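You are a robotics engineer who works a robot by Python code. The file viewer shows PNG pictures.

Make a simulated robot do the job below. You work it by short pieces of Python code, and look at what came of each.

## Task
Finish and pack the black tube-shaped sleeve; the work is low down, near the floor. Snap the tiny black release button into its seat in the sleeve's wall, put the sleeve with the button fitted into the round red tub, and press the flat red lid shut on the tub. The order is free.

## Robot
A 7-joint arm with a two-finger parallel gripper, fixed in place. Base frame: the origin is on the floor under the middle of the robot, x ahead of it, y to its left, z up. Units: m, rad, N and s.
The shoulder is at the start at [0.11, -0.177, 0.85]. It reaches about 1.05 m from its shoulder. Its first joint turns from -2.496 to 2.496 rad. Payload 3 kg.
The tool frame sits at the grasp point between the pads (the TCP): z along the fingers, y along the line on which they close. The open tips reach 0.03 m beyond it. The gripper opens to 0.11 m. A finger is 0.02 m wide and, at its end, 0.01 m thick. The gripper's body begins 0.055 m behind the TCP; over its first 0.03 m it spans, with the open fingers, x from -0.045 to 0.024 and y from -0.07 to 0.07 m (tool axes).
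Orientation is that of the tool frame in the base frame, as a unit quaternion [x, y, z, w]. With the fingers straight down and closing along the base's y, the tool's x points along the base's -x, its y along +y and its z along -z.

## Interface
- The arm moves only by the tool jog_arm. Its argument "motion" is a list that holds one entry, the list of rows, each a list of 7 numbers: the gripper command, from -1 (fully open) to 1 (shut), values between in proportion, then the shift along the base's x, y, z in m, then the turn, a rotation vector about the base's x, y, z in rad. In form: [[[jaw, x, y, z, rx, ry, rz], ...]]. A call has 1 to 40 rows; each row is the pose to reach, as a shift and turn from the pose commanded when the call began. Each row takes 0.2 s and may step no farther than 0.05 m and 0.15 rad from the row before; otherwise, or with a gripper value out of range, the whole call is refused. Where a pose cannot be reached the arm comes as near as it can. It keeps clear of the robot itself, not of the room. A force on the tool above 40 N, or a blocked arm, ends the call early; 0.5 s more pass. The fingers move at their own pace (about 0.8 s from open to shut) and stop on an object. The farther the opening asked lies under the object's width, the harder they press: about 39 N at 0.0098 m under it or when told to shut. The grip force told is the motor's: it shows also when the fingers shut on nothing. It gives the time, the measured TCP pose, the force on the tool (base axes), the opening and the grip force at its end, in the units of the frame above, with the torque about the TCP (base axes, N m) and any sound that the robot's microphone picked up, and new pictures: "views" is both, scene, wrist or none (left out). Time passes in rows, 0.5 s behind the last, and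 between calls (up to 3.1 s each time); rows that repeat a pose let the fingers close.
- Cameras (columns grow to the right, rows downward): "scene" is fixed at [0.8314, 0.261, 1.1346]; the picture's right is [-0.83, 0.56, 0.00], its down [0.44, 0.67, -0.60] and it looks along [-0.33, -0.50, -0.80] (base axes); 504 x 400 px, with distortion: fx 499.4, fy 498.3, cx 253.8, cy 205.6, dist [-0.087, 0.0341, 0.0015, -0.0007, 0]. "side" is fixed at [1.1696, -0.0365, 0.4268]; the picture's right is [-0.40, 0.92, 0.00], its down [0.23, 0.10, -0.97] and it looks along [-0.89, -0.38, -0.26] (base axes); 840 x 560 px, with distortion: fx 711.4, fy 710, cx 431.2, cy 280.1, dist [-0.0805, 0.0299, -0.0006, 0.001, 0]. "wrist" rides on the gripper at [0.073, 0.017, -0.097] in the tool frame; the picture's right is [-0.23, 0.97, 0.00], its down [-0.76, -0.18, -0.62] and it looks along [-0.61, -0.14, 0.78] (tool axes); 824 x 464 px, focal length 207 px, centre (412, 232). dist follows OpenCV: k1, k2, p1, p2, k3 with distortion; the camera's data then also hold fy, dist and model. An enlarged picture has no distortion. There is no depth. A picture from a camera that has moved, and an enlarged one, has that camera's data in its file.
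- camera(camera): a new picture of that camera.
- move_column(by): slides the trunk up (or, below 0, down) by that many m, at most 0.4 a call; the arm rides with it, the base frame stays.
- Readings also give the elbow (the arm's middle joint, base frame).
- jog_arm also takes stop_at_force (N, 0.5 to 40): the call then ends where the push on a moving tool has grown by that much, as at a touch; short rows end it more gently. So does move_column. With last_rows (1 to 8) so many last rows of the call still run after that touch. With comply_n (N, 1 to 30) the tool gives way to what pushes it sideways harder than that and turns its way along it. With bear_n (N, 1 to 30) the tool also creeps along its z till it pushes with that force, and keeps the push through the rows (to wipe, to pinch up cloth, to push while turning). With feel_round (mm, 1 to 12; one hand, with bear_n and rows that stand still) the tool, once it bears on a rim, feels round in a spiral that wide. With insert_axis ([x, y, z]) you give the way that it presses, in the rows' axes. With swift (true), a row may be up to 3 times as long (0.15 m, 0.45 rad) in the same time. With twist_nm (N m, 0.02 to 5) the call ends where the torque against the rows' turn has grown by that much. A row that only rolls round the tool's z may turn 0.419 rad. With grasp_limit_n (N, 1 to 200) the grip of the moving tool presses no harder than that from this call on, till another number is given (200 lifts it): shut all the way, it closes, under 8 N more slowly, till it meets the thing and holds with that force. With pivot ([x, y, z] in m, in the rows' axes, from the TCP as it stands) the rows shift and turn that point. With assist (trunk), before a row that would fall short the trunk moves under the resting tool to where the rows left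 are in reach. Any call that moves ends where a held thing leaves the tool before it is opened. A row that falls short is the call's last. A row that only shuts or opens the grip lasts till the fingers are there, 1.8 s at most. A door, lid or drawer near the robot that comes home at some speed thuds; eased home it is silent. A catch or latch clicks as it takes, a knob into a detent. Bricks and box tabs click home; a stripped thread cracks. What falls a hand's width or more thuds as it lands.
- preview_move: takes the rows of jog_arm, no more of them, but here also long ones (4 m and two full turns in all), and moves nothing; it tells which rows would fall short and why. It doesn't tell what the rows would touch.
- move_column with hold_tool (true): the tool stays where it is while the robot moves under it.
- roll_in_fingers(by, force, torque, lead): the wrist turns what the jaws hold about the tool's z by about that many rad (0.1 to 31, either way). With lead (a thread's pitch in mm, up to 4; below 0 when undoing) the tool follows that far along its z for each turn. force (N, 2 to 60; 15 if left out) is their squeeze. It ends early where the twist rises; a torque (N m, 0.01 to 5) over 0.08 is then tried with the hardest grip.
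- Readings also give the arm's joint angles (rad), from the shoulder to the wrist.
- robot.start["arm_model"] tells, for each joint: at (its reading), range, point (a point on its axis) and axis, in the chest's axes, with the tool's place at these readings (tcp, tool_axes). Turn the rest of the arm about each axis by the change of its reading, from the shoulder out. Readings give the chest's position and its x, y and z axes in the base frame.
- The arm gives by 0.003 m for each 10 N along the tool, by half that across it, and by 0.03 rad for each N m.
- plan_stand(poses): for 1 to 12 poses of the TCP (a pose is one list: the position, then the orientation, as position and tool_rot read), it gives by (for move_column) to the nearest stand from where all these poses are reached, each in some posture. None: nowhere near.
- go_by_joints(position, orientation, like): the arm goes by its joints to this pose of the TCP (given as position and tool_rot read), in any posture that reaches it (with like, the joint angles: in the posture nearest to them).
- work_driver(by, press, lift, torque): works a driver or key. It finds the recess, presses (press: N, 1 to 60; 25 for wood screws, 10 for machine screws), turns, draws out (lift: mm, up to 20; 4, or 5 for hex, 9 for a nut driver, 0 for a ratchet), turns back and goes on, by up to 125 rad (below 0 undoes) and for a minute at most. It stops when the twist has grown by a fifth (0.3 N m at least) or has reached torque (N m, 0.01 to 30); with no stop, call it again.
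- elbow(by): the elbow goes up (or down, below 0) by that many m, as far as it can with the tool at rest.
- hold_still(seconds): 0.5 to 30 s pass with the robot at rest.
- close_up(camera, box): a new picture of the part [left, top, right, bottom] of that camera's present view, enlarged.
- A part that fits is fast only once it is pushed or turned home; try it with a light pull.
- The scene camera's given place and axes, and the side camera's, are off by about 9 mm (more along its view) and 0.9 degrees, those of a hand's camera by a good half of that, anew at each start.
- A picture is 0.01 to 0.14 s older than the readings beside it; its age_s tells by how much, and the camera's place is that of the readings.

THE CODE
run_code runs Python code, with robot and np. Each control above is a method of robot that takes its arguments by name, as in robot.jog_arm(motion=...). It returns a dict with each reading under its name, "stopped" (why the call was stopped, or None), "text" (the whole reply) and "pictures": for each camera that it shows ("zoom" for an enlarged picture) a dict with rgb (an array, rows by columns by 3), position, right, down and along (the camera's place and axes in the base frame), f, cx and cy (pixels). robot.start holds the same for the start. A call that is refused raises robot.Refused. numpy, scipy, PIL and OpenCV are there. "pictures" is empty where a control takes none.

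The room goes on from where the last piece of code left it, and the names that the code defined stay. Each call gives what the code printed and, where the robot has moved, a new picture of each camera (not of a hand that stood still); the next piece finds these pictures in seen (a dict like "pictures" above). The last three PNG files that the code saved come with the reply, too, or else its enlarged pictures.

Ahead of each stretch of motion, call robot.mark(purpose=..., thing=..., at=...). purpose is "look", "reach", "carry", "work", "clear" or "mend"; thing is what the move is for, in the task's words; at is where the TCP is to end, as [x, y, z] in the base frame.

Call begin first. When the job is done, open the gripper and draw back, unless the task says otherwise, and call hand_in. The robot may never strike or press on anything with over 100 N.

Request:
begin()

```text
The code runs in /workdir/runs/start0.
t: 0.0
position: [0.4414, -0.3291, 0.3269]
tool_rot: [-0.001, 1.0, -0.001, 0.0]
wrist_force: [-0.4, -0.5, -0.5]
wrist_torque: [0.0, 0.03, 0.0]
opening: 0.1099
gripper_force: 0.1
joint angles: [0.45, 0.106, 0.595, 0.597, 1.555, -0.688, 0.426]
elbow: [0.2447, -0.4149, 0.5257]
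trunk travel left (down, up): [-0.157, 0.733]
chest position: [0.0012, -0.0024, 0.7646]
chest axes: [[1.0, -0.0002, -0.0009], [0.0002, 1.0, 0.0021], [0.0009, -0.0021, 1.0]]
at 0 s; pictures: scene, wrist, side
```

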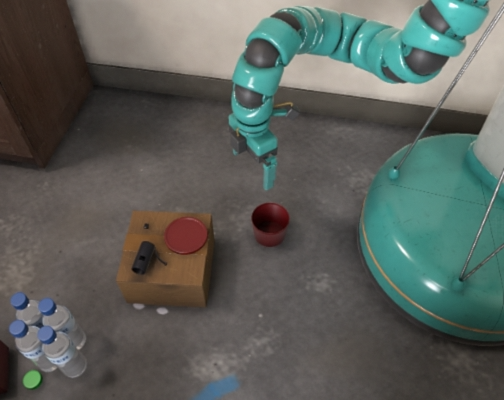

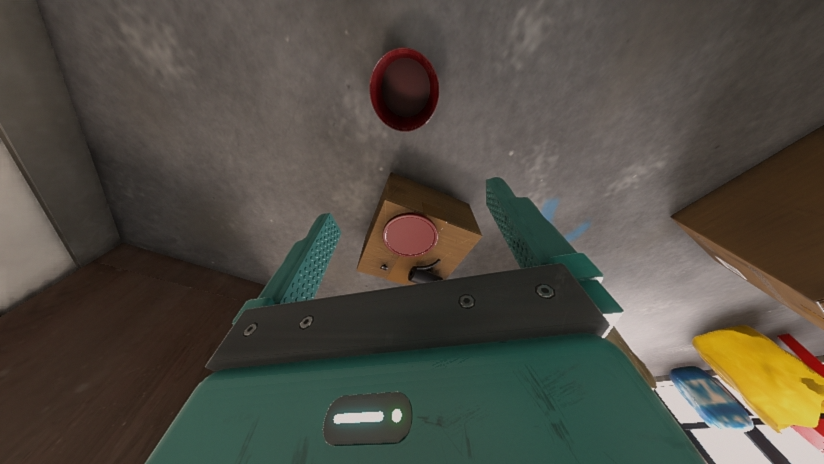

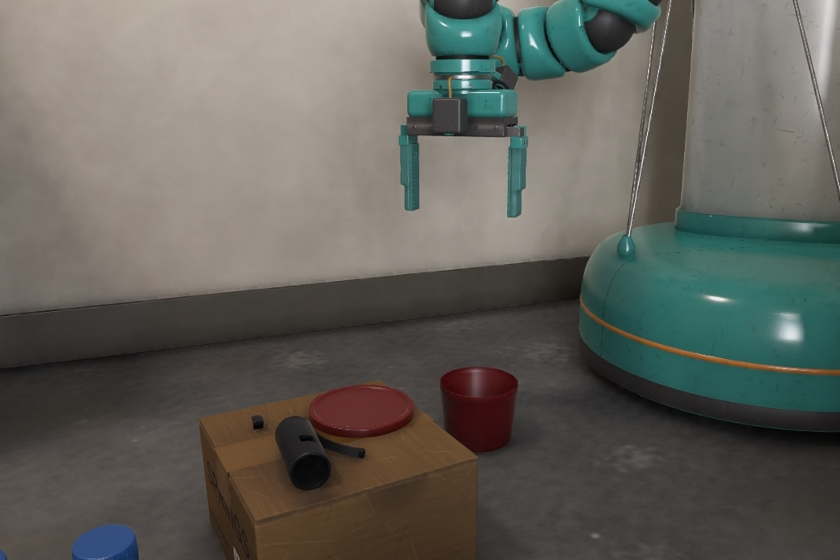

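```python
import numpy as np, cv2
from PIL import Image
print(robot.start.keys())
print(robot.start.get('arm_model'))
for k,v in robot.start['pictures'].items():
    print(k,{a:b for a,b in v.items() if a!='rgb'})
z1=robot.close_up(camera='side',box=[230,380,390,500])
z2=robot.close_up(camera='scene',box=[115,205,220,290])
z3=robot.close_up(camera='wrist',box=[350,200,470,300])
for z in (z1,z2,z3):
    print(z['text'],{a:b for a,b in z['pictures']['zoom'].items() if a!='rgb'}, z['pictures']['zoom']['rgb'].shape)
```

```text
dict_keys(['stopped', 'text', 't', 'position', 'tool_rot', 'wrist_force', 'wrist_torque', 'opening', 'gripper_force', 'joint angles', 'elbow', 'trunk travel left (down, up)', 'chest position', 'chest axes', 'pictures', 'arm_model'])
{'at': [0.4496, 0.10594, 0.59516, 0.59725, 1.55439, -0.68714, 0.42638], 'range': [[-2.46091, 2.46091], [-0.41888, 0.64577], [-0.62832, 0.62832], [-0.29671, 0.64577], [-2.86234, 2.86234], [-0.68068, 0.68068], [-3.00197, 3.00197]], 'point': [[0.1092, -0.1754, 0.0856], [0.128, -0.1848, -0.1279], [0.1457, -0.2341, -0.2409], [0.2448, -0.4146, -0.2355], [0.2971, -0.3907, -0.2048], [0.4404, -0.3259, -0.2401], [0.4405, -0.3261, -0.3001]], 'axis': [[0.0009, -0.0021, -1.0], [-1.304, -2.7018, 0.0045], [-1.7103, 0.8244, -0.6286], [-1.6947, -0.8257, 3.5279], [0.8026, 0.366, 0.4712], [1.239, -2.7322, 0.0117], [0.0014, -0.0036, -1.0]], 'slides': [False, False, False, False, False, False, False], 'tcp': [0.4407, -0.3266, -0.4351], 'tool_axes': [[-1.0, 0.0006, -0.0014], [0.0006, 1.0, -0.0036], [0.0014, -0.0036, -1.0]]}
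scene {'position': array([0.8314, 0.261 , 1.1346]), 'right': array([-0.8314,  0.5557,  0.    ]), 'down': array([ 0.4449,  0.6655, -0.5993]), 'along': array([-0.333 , -0.4982, -0.8005]), 'f': 499.4, 'cx': 253.8, 'cy': 205.6, 'fy': 498.3, 'dist': array([-0.087 ,  0.0341,  0.0015, -0.0007,  0.    ]), 'model': 'radial', 'age_s': 0.021}
wrist {'position': array([ 0.3691, -0.3108,  0.4244]), 'right': array([0.2282, 0.9737, 0.001 ]), 'down': array([ 0.7618, -0.1792,  0.6226]), 'along': array([ 0.6064, -0.1413, -0.7825]), 'f': 206.6, 'cx': 412.0, 'cy': 232.0, 'age_s': 0.037}
side {'position': array([ 1.1696, -0.0365,  0.4268]), 'right': array([-0.3961,  0.9182,  0.    ]), 'down': array([ 0.2349,  0.1013, -0.9667]), 'along': array([-0.8877, -0.3829, -0.2559]), 'f': 711.4, 'cx': 431.2, 'cy': 280.1, 'fy': 710.0, 'dist': array([-0.0805,  0.0299, -0.0006,  0.001 ,  0.    ]), 'model': 'radial', 'age_s': 0.037}
4.58 times; it has an f, cx and cy of its own {'position': array([ 1.1696, -0.0365,  0.4268]), 'right': array([-0.3961,  0.9182,  0.    ]), 'down': array([ 0.2349,  0.1013, -0.9667]), 'along': array([-0.8877, -0.3829, -0.2559]), 'f': 3254.9, 'cx': 981.9, 'cy': -459.2, 'age_s': 0.037} (564, 840, 3)
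4.61 times; it has an f, cx and cy of its own {'position': array([0.8314, 0.261 , 1.1346]), 'right': array([-0.8314,  0.5557,  0.    ]), 'down': array([ 0.4449,  0.6655, -0.5993]), 'along': array([-0.333 , -0.4982, -0.8005]), 'f': 2300.1, 'cx': 651.8, 'cy': 3.1, 'age_s': 0.021} (396, 504, 3)
4.64 times; it has an f, cx and cy of its own {'position': array([ 0.3691, -0.3108,  0.4244]), 'right': array([0.2282, 0.9737, 0.001 ]), 'down': array([ 0.7618, -0.1792,  0.6226]), 'along': array([ 0.6064, -0.1413, -0.7825]), 'f': 958.5, 'cx': 421.3, 'cy': 148.5, 'age_s': 0.037} (464, 824, 3)
at 0 s; pictures: 002_zoom.png, 003_zoom.png, 004_zoom.png
```

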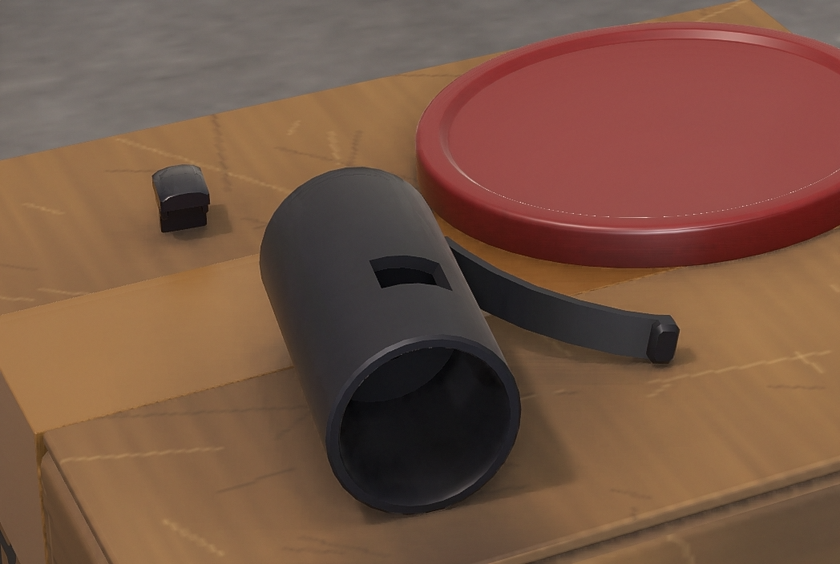

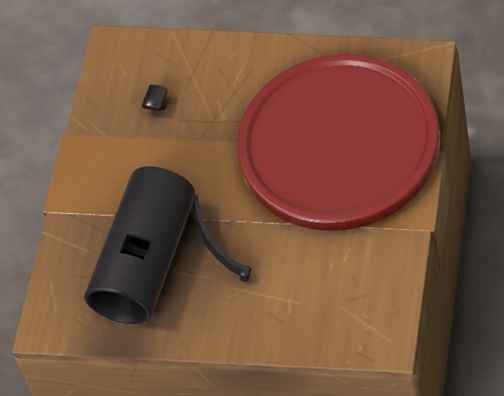

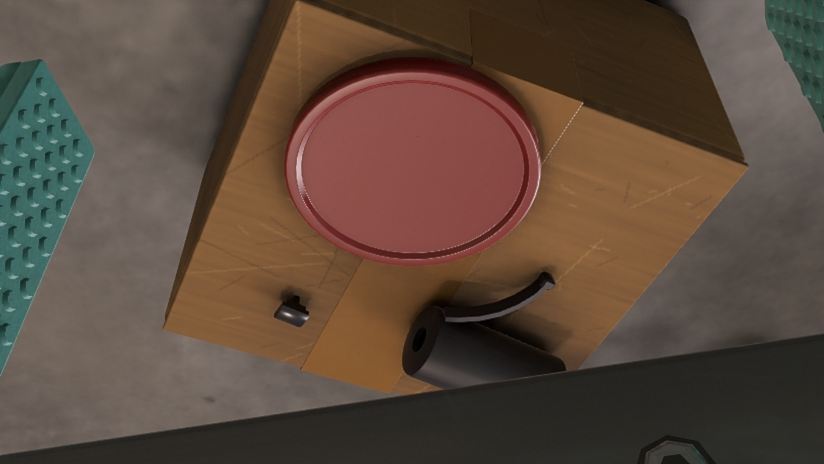

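```python
def zoom(cam,box):
    z=robot.close_up(camera=cam,box=box)
    return z['pictures']['zoom']
def save(p,name,s=1,gamma=1.0):
    im=p['rgb'] if isinstance(p,dict) else p
    im=(255*(im/255.)**gamma).astype(np.uint8)
    if s!=1: im=cv2.resize(im,None,fx=s,fy=s,interpolation=cv2.INTER_CUBIC)
    Image.fromarray(im).save(name)
Z1,Z2,Z3=[z['pictures']['zoom'] for z in (z1,z2,z3)]
a=zoom('side',[240,408,276,434]); b=zoom('scene',[136,218,158,235]); c=zoom('wrist',[372,258,398,276])
save(a,'a.png',1,0.6);save(b,'b.png',1.5,0.6);save(c,'c.png',1,0.6)
Bs,Bc,Bw=a,b,c
for z in (a,b,c): print(z['f'],z['cx'],z['cy'],z['rgb'].shape)
```

```text
10600.6 3024.5 -1841.0 (564, 840, 3)
7367.8 1833.4 -112.4 (396, 504, 3)
3305.1 844.0 -328.0 (464, 824, 3)
at 0 s; pictures: a.png, b.png, c.png
```

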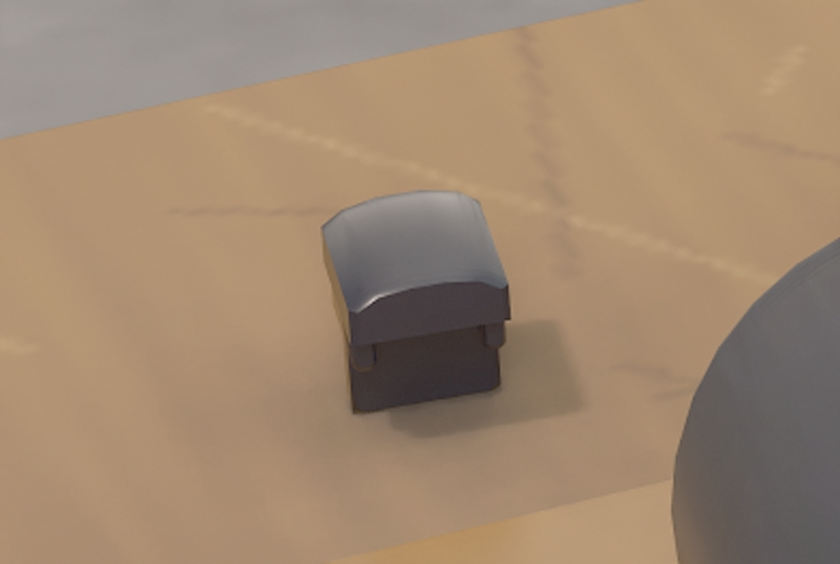

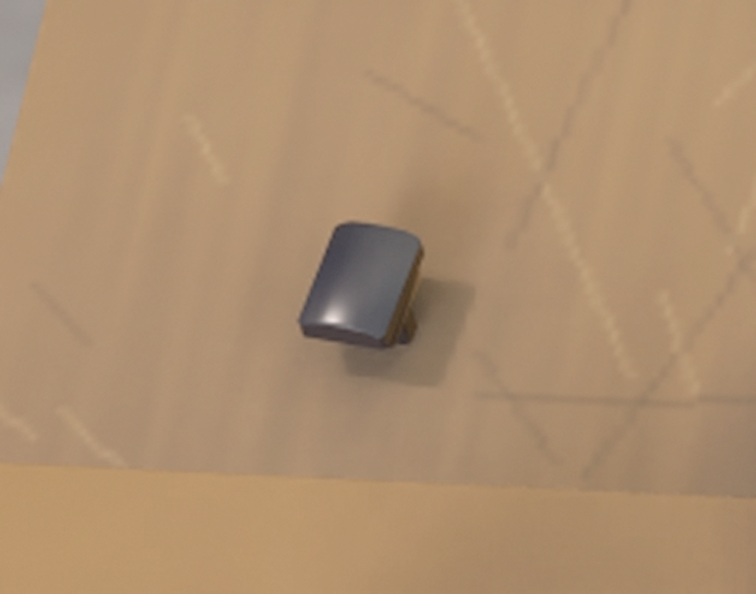

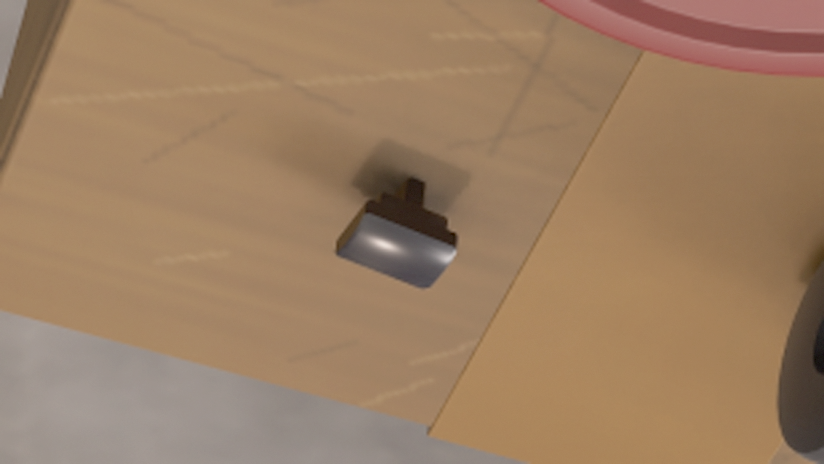

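```python
Ss=zoom('side',[285,422,330,452]); Sc=zoom('scene',[125,236,172,278]); 
Ts=zoom('side',[420,355,540,460]); Tc=zoom('scene',[240,195,300,255]); Tw=zoom('wrist',[340,35,470,145])
save(Ss,'a.png',1,0.55);save(Sc,'b.png',2,0.55);save(Ts,'c.png',1,0.7)
for z in (Ss,Sc,Ts): print(z['f'],z['cx'],z['cy'],z['rgb'].shape)
```

```text
10600.6 2277.5 -2077.7 (564, 840, 3)
4651.8 1237.6 -284.5 (396, 504, 3)
3773.7 159.5 -398.6 (564, 840, 3)
at 0 s; pictures: a.png, b.png, c.png
```

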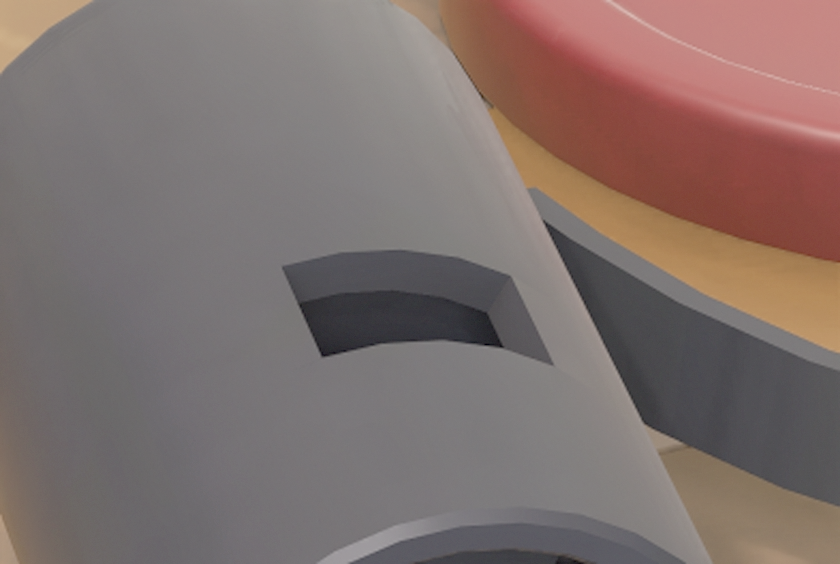

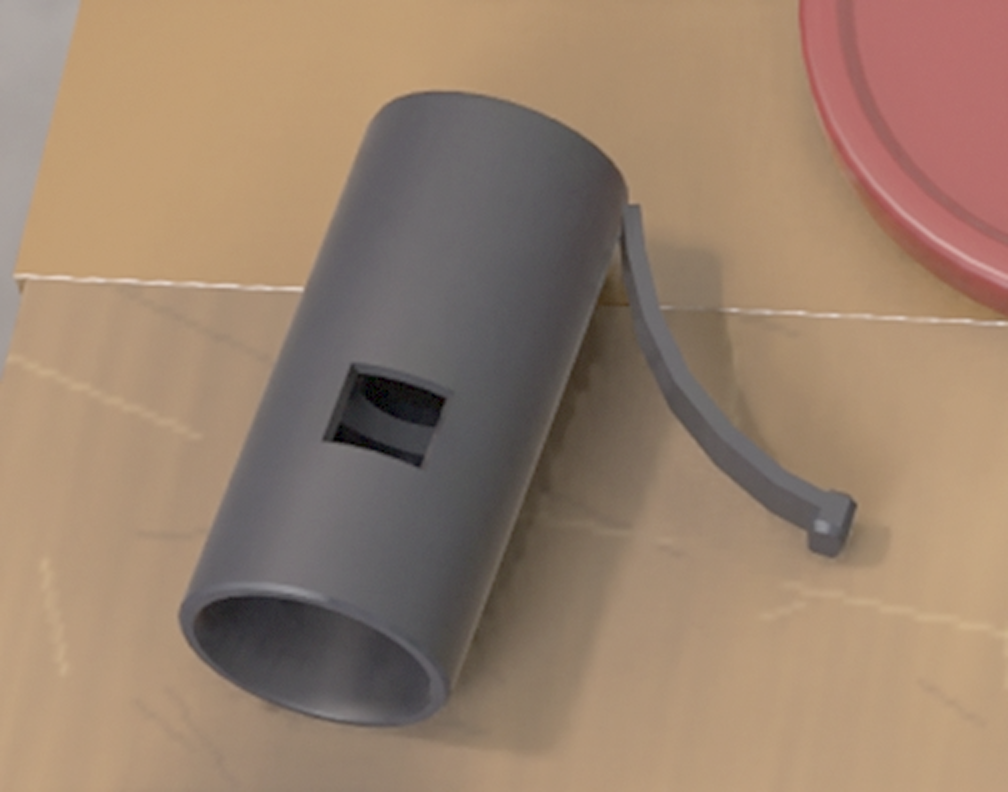

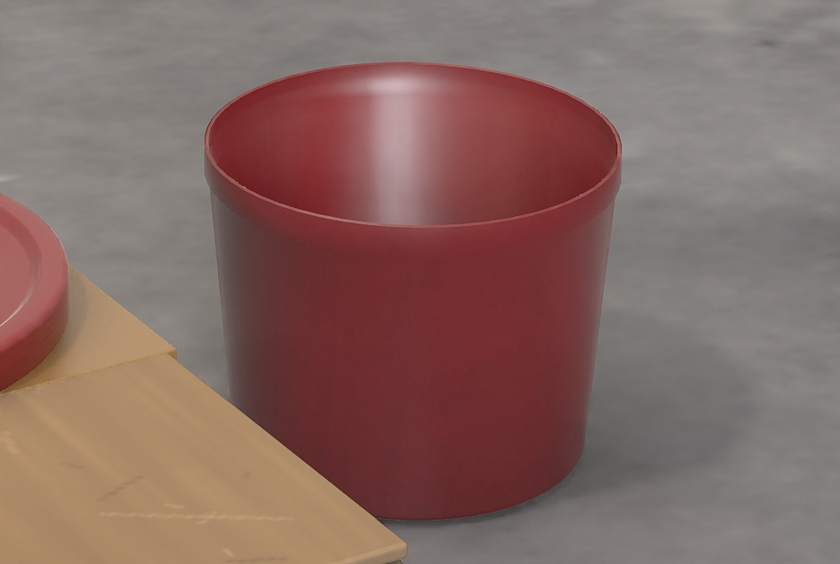

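```python
from scipy.spatial.transform import Rotation as Rot
from scipy.optimize import least_squares
np.set_printoptions(precision=4,suppress=True,linewidth=150)
def Rm(p): return np.array([p['right'],p['down'],p['along']]).T
def ray(p,uv):
    if 'dist' in p:
        K=np.array([[p['f'],0,p['cx']],[0,p['fy'],p['cy']],[0,0,1]])
        x,y=cv2.undistortPoints(np.array([[uv]],float),K,np.array(p['dist']))[0,0]
    else: x=(uv[0]-p['cx'])/p['f'];y=(uv[1]-p['cy'])/p['f']
    d=Rm(p)@np.array([x,y,1]);return np.array(p['position']),d/np.linalg.norm(d)
def tri(obs):
    A=np.zeros((3,3));b=np.zeros(3);rs=[ray(p,uv) for p,uv in obs]
    for o,d in rs:
        M=np.eye(3)-np.outer(d,d);A+=M;b+=M@o
    X=np.linalg.solve(A,b)
    return X,np.array([np.linalg.norm(np.cross(X-o,d)) for o,d in rs])
def onz(p,uv,z):
    o,d=ray(p,uv);return o+d*(z-o[2])/d[2]
def proj(p,X):
    c=(np.atleast_2d(X)-p['position'])@Rm(p)
    if 'dist' in p:
        K=np.array([[p['f'],0,p['cx']],[0,p['fy'],p['cy']],[0,0,1]])
        return cv2.projectPoints(c,np.zeros(3),np.zeros(3),K,np.array(p['dist']))[0][:,0]
    return np.c_[c[:,0]/c[:,2]*p['f']+p['cx'],c[:,1]/c[:,2]*p['f']+p['cy']]
P0=robot.start['pictures']
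print('button',tri([(Bs,(415,240)),(Bc,(362/1.5,280/1.5)),(Bw,(396,250))]))
print('box far-left',tri([(Z2,(93,26)),(Z3,(164,327)),(P0['side'],(200,419))]))
print('box far-right',tri([(Z2,(456,42)),(Z3,(297,0)),(Z1,(748,0))]))
print('box near-right',tri([(Z2,(417,373)),(Z3,(747,165)),(Ts,(406,543))]))
print('box near-left',tri([(Z2,(13,354)),(P0['side'],(254,521))]))
for u,v in [((283,266),(353,363)),((511,276),(455,390)),((553,366),(422,467)),((323,357),(323,441))]:
    print('seat',tri([(Ss,u),(Sc,(v[0]/2,v[1]/2))]))
print('lid',tri([(Z2,(339,138)),(Z3,(413,165)),(P0['side'],(361,407))]))
print('tub',tri([(Ts,(413,143)),(P0['scene'],(270,217)),(P0['wrist'],(404,89))]))
Fs=zoom('side',[385,110,545,230]); Fc=zoom('scene',[215,105,315,200])
save(Fs,'a.png',1.5);save(Fc,'b.png',2); save(Tw,'c.png',1,0.7)
print(proj(Fs,[[0.4414,-0.3291+s*0.055,0.2969] for s in(-1,1)])*1.5,proj(Fc,[[0.4414,-0.3291+s*0.055,0.2969] for s in(-1,1)])*2,proj(P0['wrist'],[[0.4414,-0.3291+s*0.055,0.2969] for s in(-1,1)]))
```

```text
button (array([ 0.6694, -0.4417,  0.1349]), array([0.0119, 0.0113, 0.003 ]))
box far-left (array([ 0.675 , -0.5086,  0.1236]), array([0.0126, 0.0035, 0.0122]))
box far-right (array([ 0.5194, -0.3898,  0.1267]), array([0.0116, 0.0048, 0.0141]))
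box near-right (array([ 0.6362, -0.2342,  0.123 ]), array([0.0094, 0.0058, 0.0136]))
box near-left (array([ 0.7898, -0.3588,  0.1131]), array([0.01, 0.01]))
seat (array([ 0.7162, -0.3649,  0.1507]), array([0.0108, 0.0108]))
seat (array([ 0.7074, -0.3559,  0.148 ]), array([0.0111, 0.0111]))
seat (array([ 0.7156, -0.3481,  0.1481]), array([0.0112, 0.0112]))
seat (array([ 0.7242, -0.357 ,  0.1506]), array([0.0108, 0.0108]))
lid (array([ 0.6007, -0.3683,  0.1309]), array([0.011 , 0.0026, 0.0123]))
tub (array([ 0.3852, -0.3239,  0.0826]), array([0.016 , 0.014 , 0.0044]))
[[205.1319 703.5749]
 [845.6551 748.4289]] [[284.581  466.7873]
 [514.3009 730.6118]] [[338.1982 217.0144]
 [489.7683 185.9117]]
at 0 s; pictures: a.png, b.png, c.png
```

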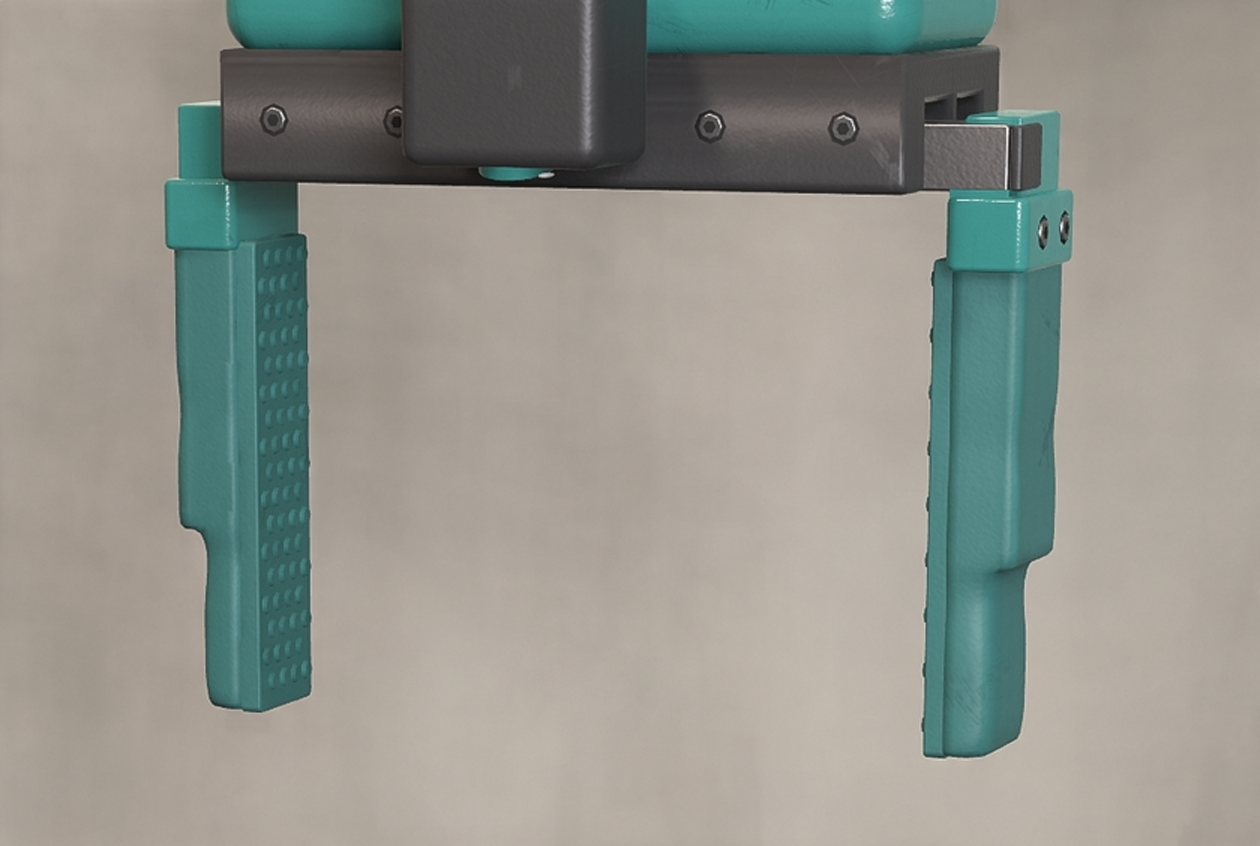

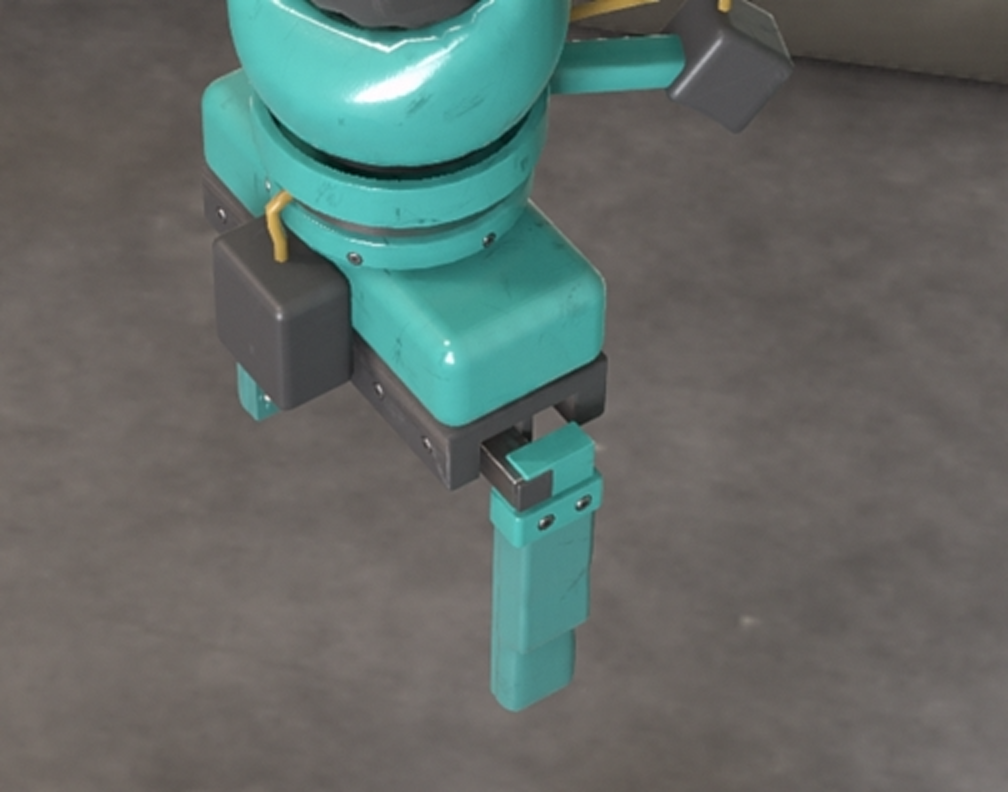

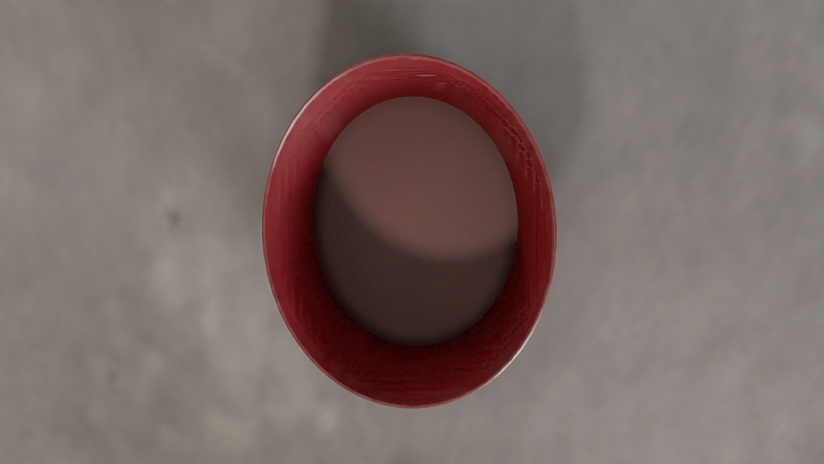

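```python
Fw1=zoom('wrist',[300,200,360,250]); Fw2=zoom('wrist',[470,168,530,218])
save(Fw1,'a.png',1.5);save(Fw2,'b.png',1.5)
def tool(r): return np.array(r['position']),Rot.from_quat(r['tool_rot']).as_matrix()
T0=tool(robot.start)
def t2w(T,p): return np.array(p)@T[1].T+T[0]
tips=np.array([[sx*0.01,sy*0.055,0.03] for sy in(-1,1) for sx in (-1,1)])
print(proj(Fw1,t2w(T0,tips[:2]))*1.5,proj(Fw2,t2w(T0,tips[2:]))*1.5,proj(Fs,t2w(T0,tips))*1.5)
Xs=zoom('side',[185,370,490,560]); save(Xs,'c.png',1.5,0.7)
```

```text
[[811.9625 384.5762]
 [644.809   83.5105]] [[473.9574 425.1304]
 [472.9564  51.7429]] [[178.0681 712.0515]
 [230.3727 694.1112]
 [825.0757 759.0975]
 [865.4432 739.1216]]
at 0 s; pictures: a.png, b.png, c.png
```

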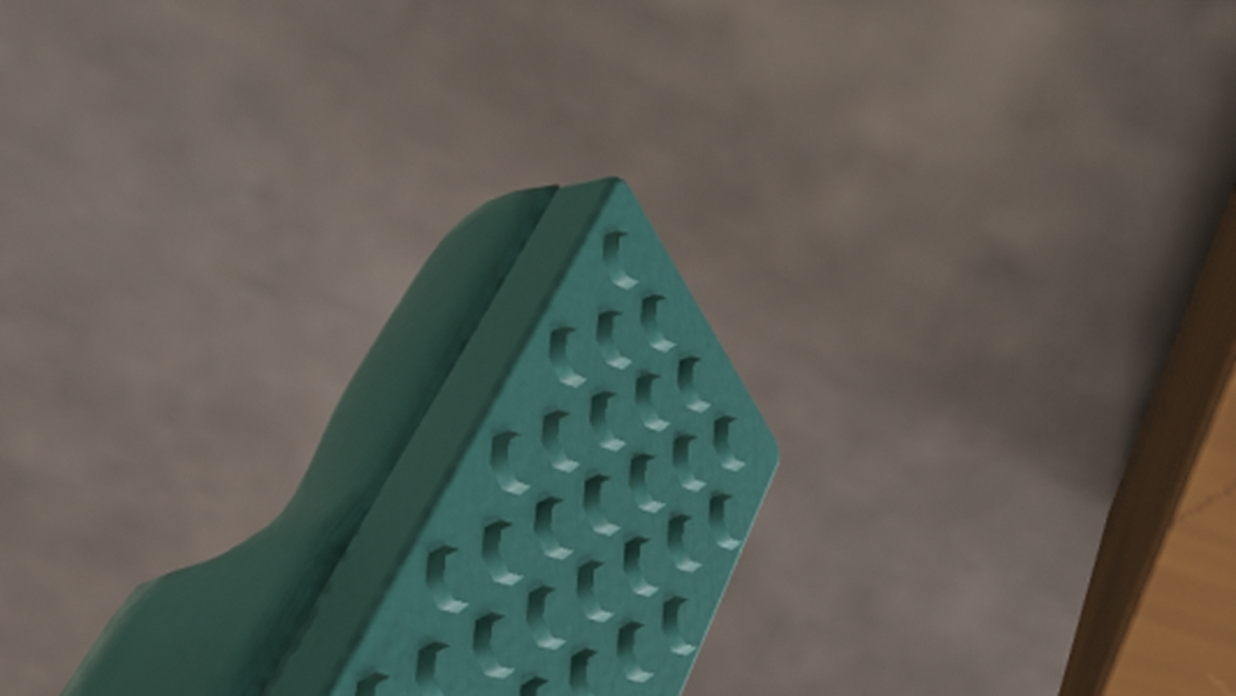

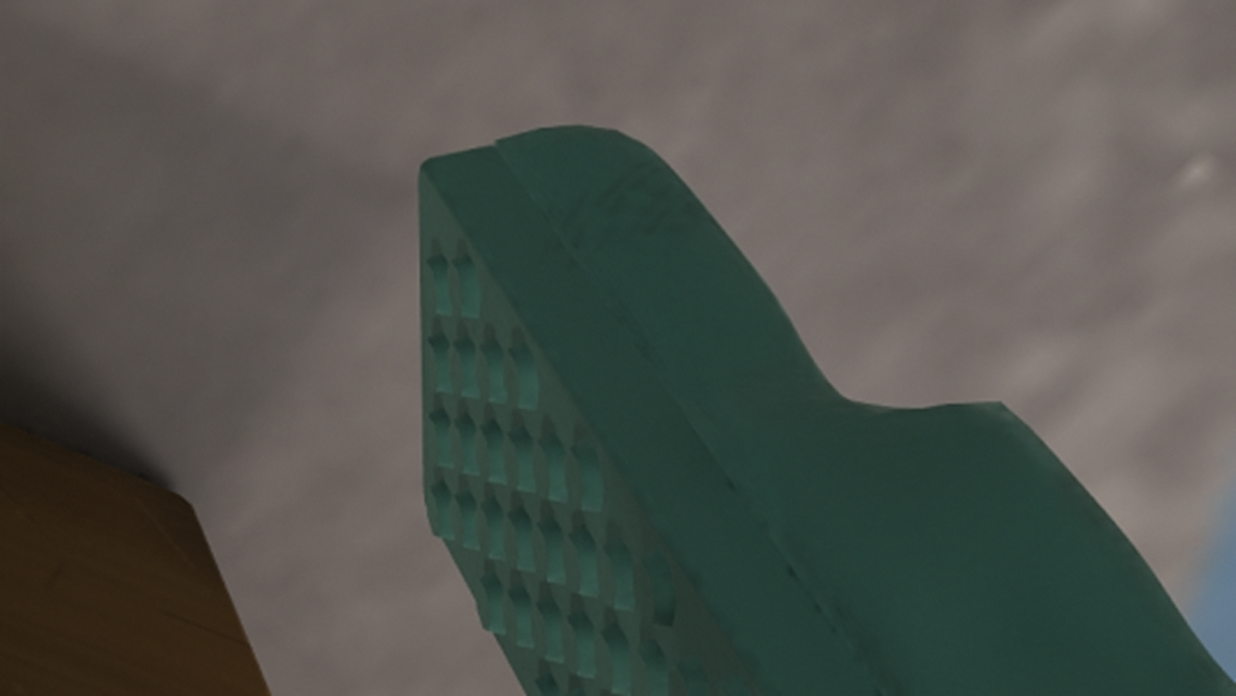

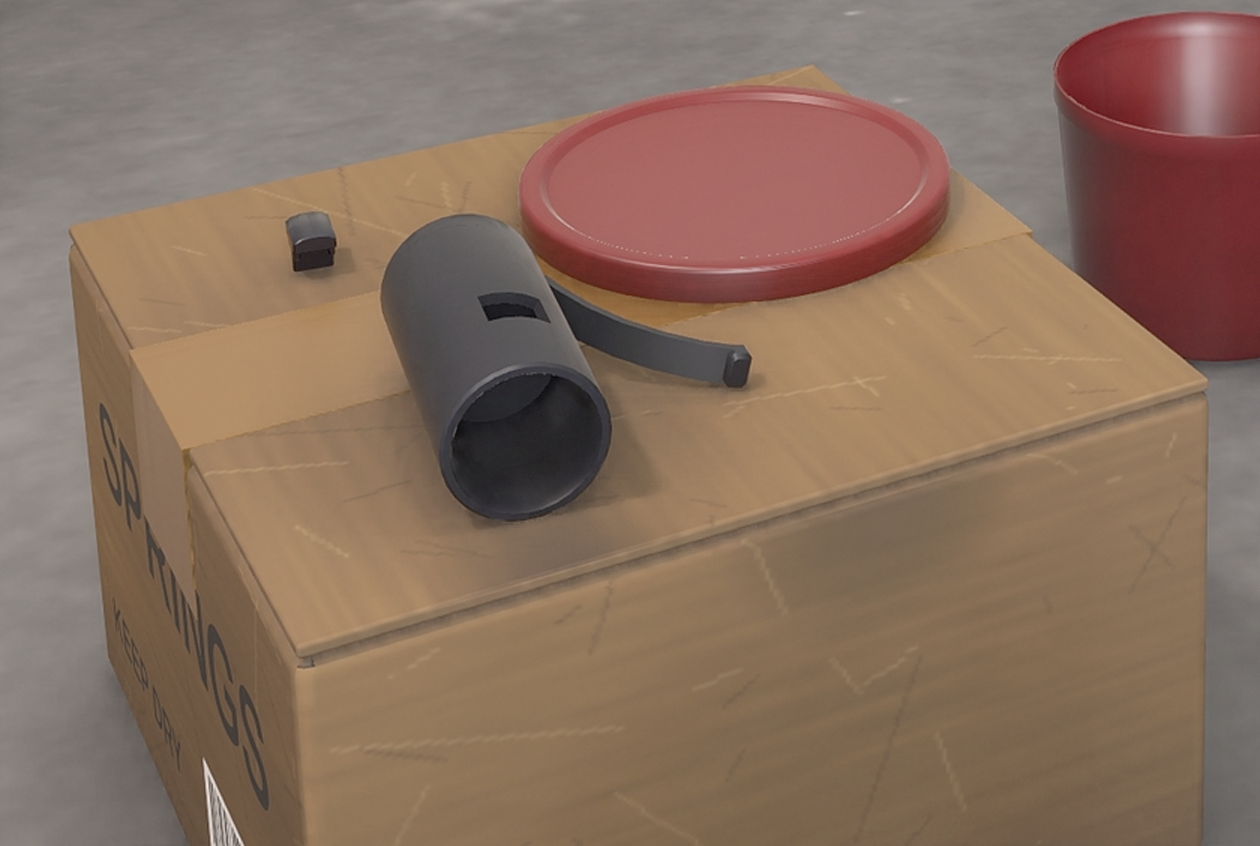

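```python
OBS=[]  # (cam, pic, uv, name, T, opening, sigma_px)
def ob(cam,p,s,pts,T=None,op=None,sig=1.5):
    for n,uv in pts.items(): OBS.append((cam,p,(np.array(uv,float)+0.5)/s-0.5,n,T,op,sig))
ob('side',Xs,1.5,dict(bFL=(69,228),bFR=(812,65),bNR=(1207,381),bNL=(299,648),tFL=(131,350),tNL=(184,449),tNR=(1031,231)))
ob('scene',Z2,1,dict(bFL=(93,26),bFR=(456,42),bNR=(417,373),bNL=(13,354),tFL=(62,134),tNL=(43,212),tNR=(435,231)))
ob('wrist',Z3,1,dict(bFL=(164,327),bFR=(297,0),bNR=(747,165),tFL=(301,369),tNR=(583,102)))
ob('side',Bs,1,dict(x1=(551,213)),sig=4);ob('scene',Bc,1.5,dict(x1=(541,178)),sig=3);ob('wrist',Bw,1,dict(x1=(288,85),tFL=(428,433)),sig=3)
ob('side',Ss,1,dict(s1=(283,266),s2=(511,276),s3=(553,366),s4=(323,357)),sig=2)
ob('scene',Sc,2,dict(s1=(353,363),s2=(455,390),s3=(422,467),s4=(323,441),tNL=(16,274)),sig=1)
o0=0.1099
ob('side',Fs,1.5,{'tip--':(262,711),'tip+-':(311,694),'tip-+':(923,756),'Tb1':(273,119),'Tb3':(710,126),'Tb4':(843,128),'Fb1':(1043,232),'Fb2':(1065,227)},T0,o0)
ob('scene',Fc,2,{'Tb1':(221,214),'Tb3':(378,389),'Tb4':(427,442),'Fb1':(546,522),'Fb2':(583,503)},T0,o0,1)
ob('wrist',Fw1,1.5,{'tip--':(780,456),'tip+-':(620,176)},T0,o0,3)
ob('wrist',Fw2,1.5,{'tip-+':(426,505),'tip++':(420,162)},T0,o0,4)
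CAL={c:np.zeros(6) for c in('scene','side','wrist')}
def cor(cam,p,cal=None):
    c=(cal or CAL)[cam];R=Rm(p);q=dict(p);q['position']=p['position']+R@c[:3]
    R2=R@Rot.from_rotvec(c[3:]).as_matrix();q['right'],q['down'],q['along']=R2.T;return q
PTS={}
PLANE=['bFL','bFR','bNR','bNL','tFL','tNL','tNR','x1']
def ba(verbose=True):
    global CAL,FING,ZTOP
    names=sorted({o[3] for o in OBS if not o[3].startswith('tip')})
    for n in names:
        if n not in PTS:
            os_=[o for o in OBS if o[3]==n]
            if n[0] in 'TF':
                os_=[o for o in os_ if o[4] is os_[0][4]]
            X=tri([(cor(o[0],o[1]),o[2]) for o in os_])[0]
            if n[0] in 'TF':
                T=os_[0][4];X=T[1].T@(X-T[0])
                if n[0]=='F':X[1]-=os_[0][5]/2
            PTS[n]=X
    x0=np.r_[CAL['scene'],CAL['side'],CAL['wrist'],0.01,0.0005,0.03,0.12,np.concatenate([PTS[n] for n in names])]
    def un(x): return dict(scene=x[:6],side=x[6:12],wrist=x[12:18]),x[18:21],x[21],{n:x[22+3*i:25+3*i] for i,n in enumerate(names)}
    def res(x):
        cal,fg,zt,pts=un(x);r=[]
        for cam,p,uv,n,T,op,sig in OBS:
            if n.startswith('tip'):
                X=t2w(T,[fg[0]*(1 if n[3]=='+' else -1),(op/2+fg[1])*(1 if n[4]=='+' else -1),fg[2]])
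            elif n[0]=='T':X=t2w(T,pts[n])
            elif n[0]=='F':X=t2w(T,pts[n]+[0,op/2,0])
            else:X=pts[n]
            r.append((proj(cor(cam,p,cal),X)[0]-uv)/sig)
        for c,k in(('scene',1),('side',1),('wrist',0.55)):
            r.append(cal[c]/(k*np.array([.005,.005,.008,.01,.01,.01])))
        r.append((fg-[0.01,0.0005,0.03])/[.0007,.0005,.0004])
        r.append(np.array([(pts[n][2]-zt)/0.0005 for n in PLANE if n in pts]))
        return np.concatenate(r)
    s=least_squares(res,x0,x_scale=0.001,loss='soft_l1',f_scale=2)
    CAL,FING,ZTOP,pts=un(s.x);PTS.update(pts)
    sd=np.sqrt(np.diag(np.linalg.inv(s.jac.T@s.jac)))
    if verbose:
        print(CAL,FING,ZTOP,sd[21])
        for i,n in enumerate(names):print(n,pts[n],sd[22+3*i:25+3*i])
        r=res(s.x)
        print('rms',np.sqrt(np.mean(r**2)),[(o[0],o[3],r[2*i:2*i+2].round(1)) for i,o in enumerate(OBS) if np.abs(r[2*i:2*i+2]).max()>1.5])
ba()
```

```text
{'scene': array([-0.0011,  0.0043,  0.0047, -0.0106, -0.0011, -0.0023]), 'side': array([-0.0076, -0.0011,  0.002 , -0.0014, -0.008 , -0.0005]), 'wrist': array([ 0.0022, -0.0043, -0.0034, -0.0022, -0.0007, -0.0005])} [0.0097 0.0008 0.03  ] 0.11822446178651175 0.0012586237368758864
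Fb1 [-0.0075  0.0165 -0.0495] [0.0016 0.0008 0.0008]
Fb2 [ 0.0033  0.0166 -0.0496] [0.0016 0.0008 0.0008]
Tb1 [-0.025  -0.046  -0.0643] [0.0016 0.0009 0.0008]
Tb3 [-0.025   0.0251 -0.0647] [0.0016 0.0008 0.0008]
Tb4 [-0.0246  0.0457 -0.0648] [0.0016 0.0008 0.0008]
bFL [ 0.6827 -0.5095  0.1178] [0.0016 0.0015 0.0013]
bFR [ 0.5247 -0.3914  0.1183] [0.001  0.0008 0.0012]
bNL [ 0.8015 -0.3511  0.1181] [0.0021 0.0014 0.0014]
bNR [ 0.6422 -0.2334  0.1178] [0.0015 0.001  0.0013]
s1 [ 0.7283 -0.3601  0.1521] [0.0017 0.0012 0.0012]
s2 [ 0.7193 -0.3514  0.149 ] [0.0017 0.0011 0.0012]
s3 [ 0.7273 -0.3435  0.1491] [0.0018 0.0011 0.0012]
s4 [ 0.7361 -0.3523  0.1519] [0.0018 0.0012 0.0012]
tFL [ 0.7261 -0.4542  0.1184] [0.0018 0.0013 0.0013]
tNL [ 0.7543 -0.4166  0.1183] [0.0019 0.0013 0.0013]
tNR [ 0.5938 -0.296   0.1185] [0.0013 0.0008 0.0013]
x1 [ 0.6531 -0.4503  0.1185] [0.0014 0.0011 0.0012]
rms 0.472526588461482 []
at 0 s; pictures: none, as the robot has not moved
```

```python
def S(uv,s): return (np.array(uv,float)+0.5)/s-0.5
def C(cam,p): return cor(cam,p)
# button model: x,y,yaw,L/2,W/2,z cap bottom,z cap corner, stem halfw, stem half t, z0
bobs=[('side',Bs,1,(351,345),(1,-1,'b')),('side',Bs,1,(510,318),(1,1,'b')),('side',Bs,1,(349,312),(1,-1,'t')),('side',Bs,1,(508,287),(1,1,'t')),('side',Bs,1,(321,229),(-1,-1,'t')),('side',Bs,1,(478,201),(-1,1,'t')),
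('side',Bs,1,(353,413),(1,-1,'s')),('side',Bs,1,(500,388),(1,1,'s')),
('scene',Bc,1.5,(303,335),(1,-1,'b')),('scene',Bc,1.5,(387,348),(1,1,'b')),('scene',Bc,1.5,(299,321),(1,-1,'t')),('scene',Bc,1.5,(424,241),(-1,1,'t')),('scene',Bc,1.5,(339,226),(-1,-1,'t')),('scene',Bc,1.5,(411,343),(1,1,'s')),
('wrist',Bw,1,(336,251),(-1,-1,'t')),('wrist',Bw,1,(428,289),(1,-1,'t')),('wrist',Bw,1,(457,245),(1,1,'t')),('wrist',Bw,1,(366,209),(-1,1,'t')),('wrist',Bw,1,(408,178),(-1,1,'s')),('wrist',Bw,1,(425,183),(1,1,'s'))]
def bpt(x,k):
    u=np.array([np.cos(x[2]),np.sin(x[2]),0]);v=np.array([-u[1],u[0],0])
    if k[2]=='s': return np.array([x[0],x[1],x[9]])+u*k[0]*x[8]+v*k[1]*x[7]
    return np.array([x[0],x[1],x[5] if k[2]=='b' else x[6]])+u*k[0]*x[3]+v*k[1]*x[4]
def bfit():
    f=lambda x:np.concatenate([proj(C(c,p),bpt(x,k))[0]-S(uv,s) for c,p,s,uv,k in bobs])
    s=least_squares(f,[0.68,-0.44,0.8,.007,.005,.125,.128,.005,.001,.118],x_scale=0.001);print(s.x,np.degrees(s.x[2]),s.fun.round(0));return s.x
BX=bfit()
Ls=zoom('side',[300,378,425,445]); Lc=zoom('scene',[158,212,214,258]); Lw=zoom('wrist',[375,205,445,262])
save(Ls,'a.png',1.5,0.7);save(Lc,'b.png',2,0.7);save(Tc,'c.png',2,0.7)
```

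```text
[ 0.6773 -0.4422  0.7897  0.0066  0.0049  0.1258  0.1279  0.0045  0.0013  0.1187] 45.246723242031216 [ 1. -0.  1.  0.  1.  2.  0.  1. -0. -2. -1.  0.  1. -1. -1. -1. -1. -0.  0.  1. -1.  2. -1. -1. -2. -0. -0.  1. -1.  2. -5. -2. -1.  1.  2.  2.  1.
 -3.  2. -1.]
at 0 s; pictures: a.png, b.png, c.png
```

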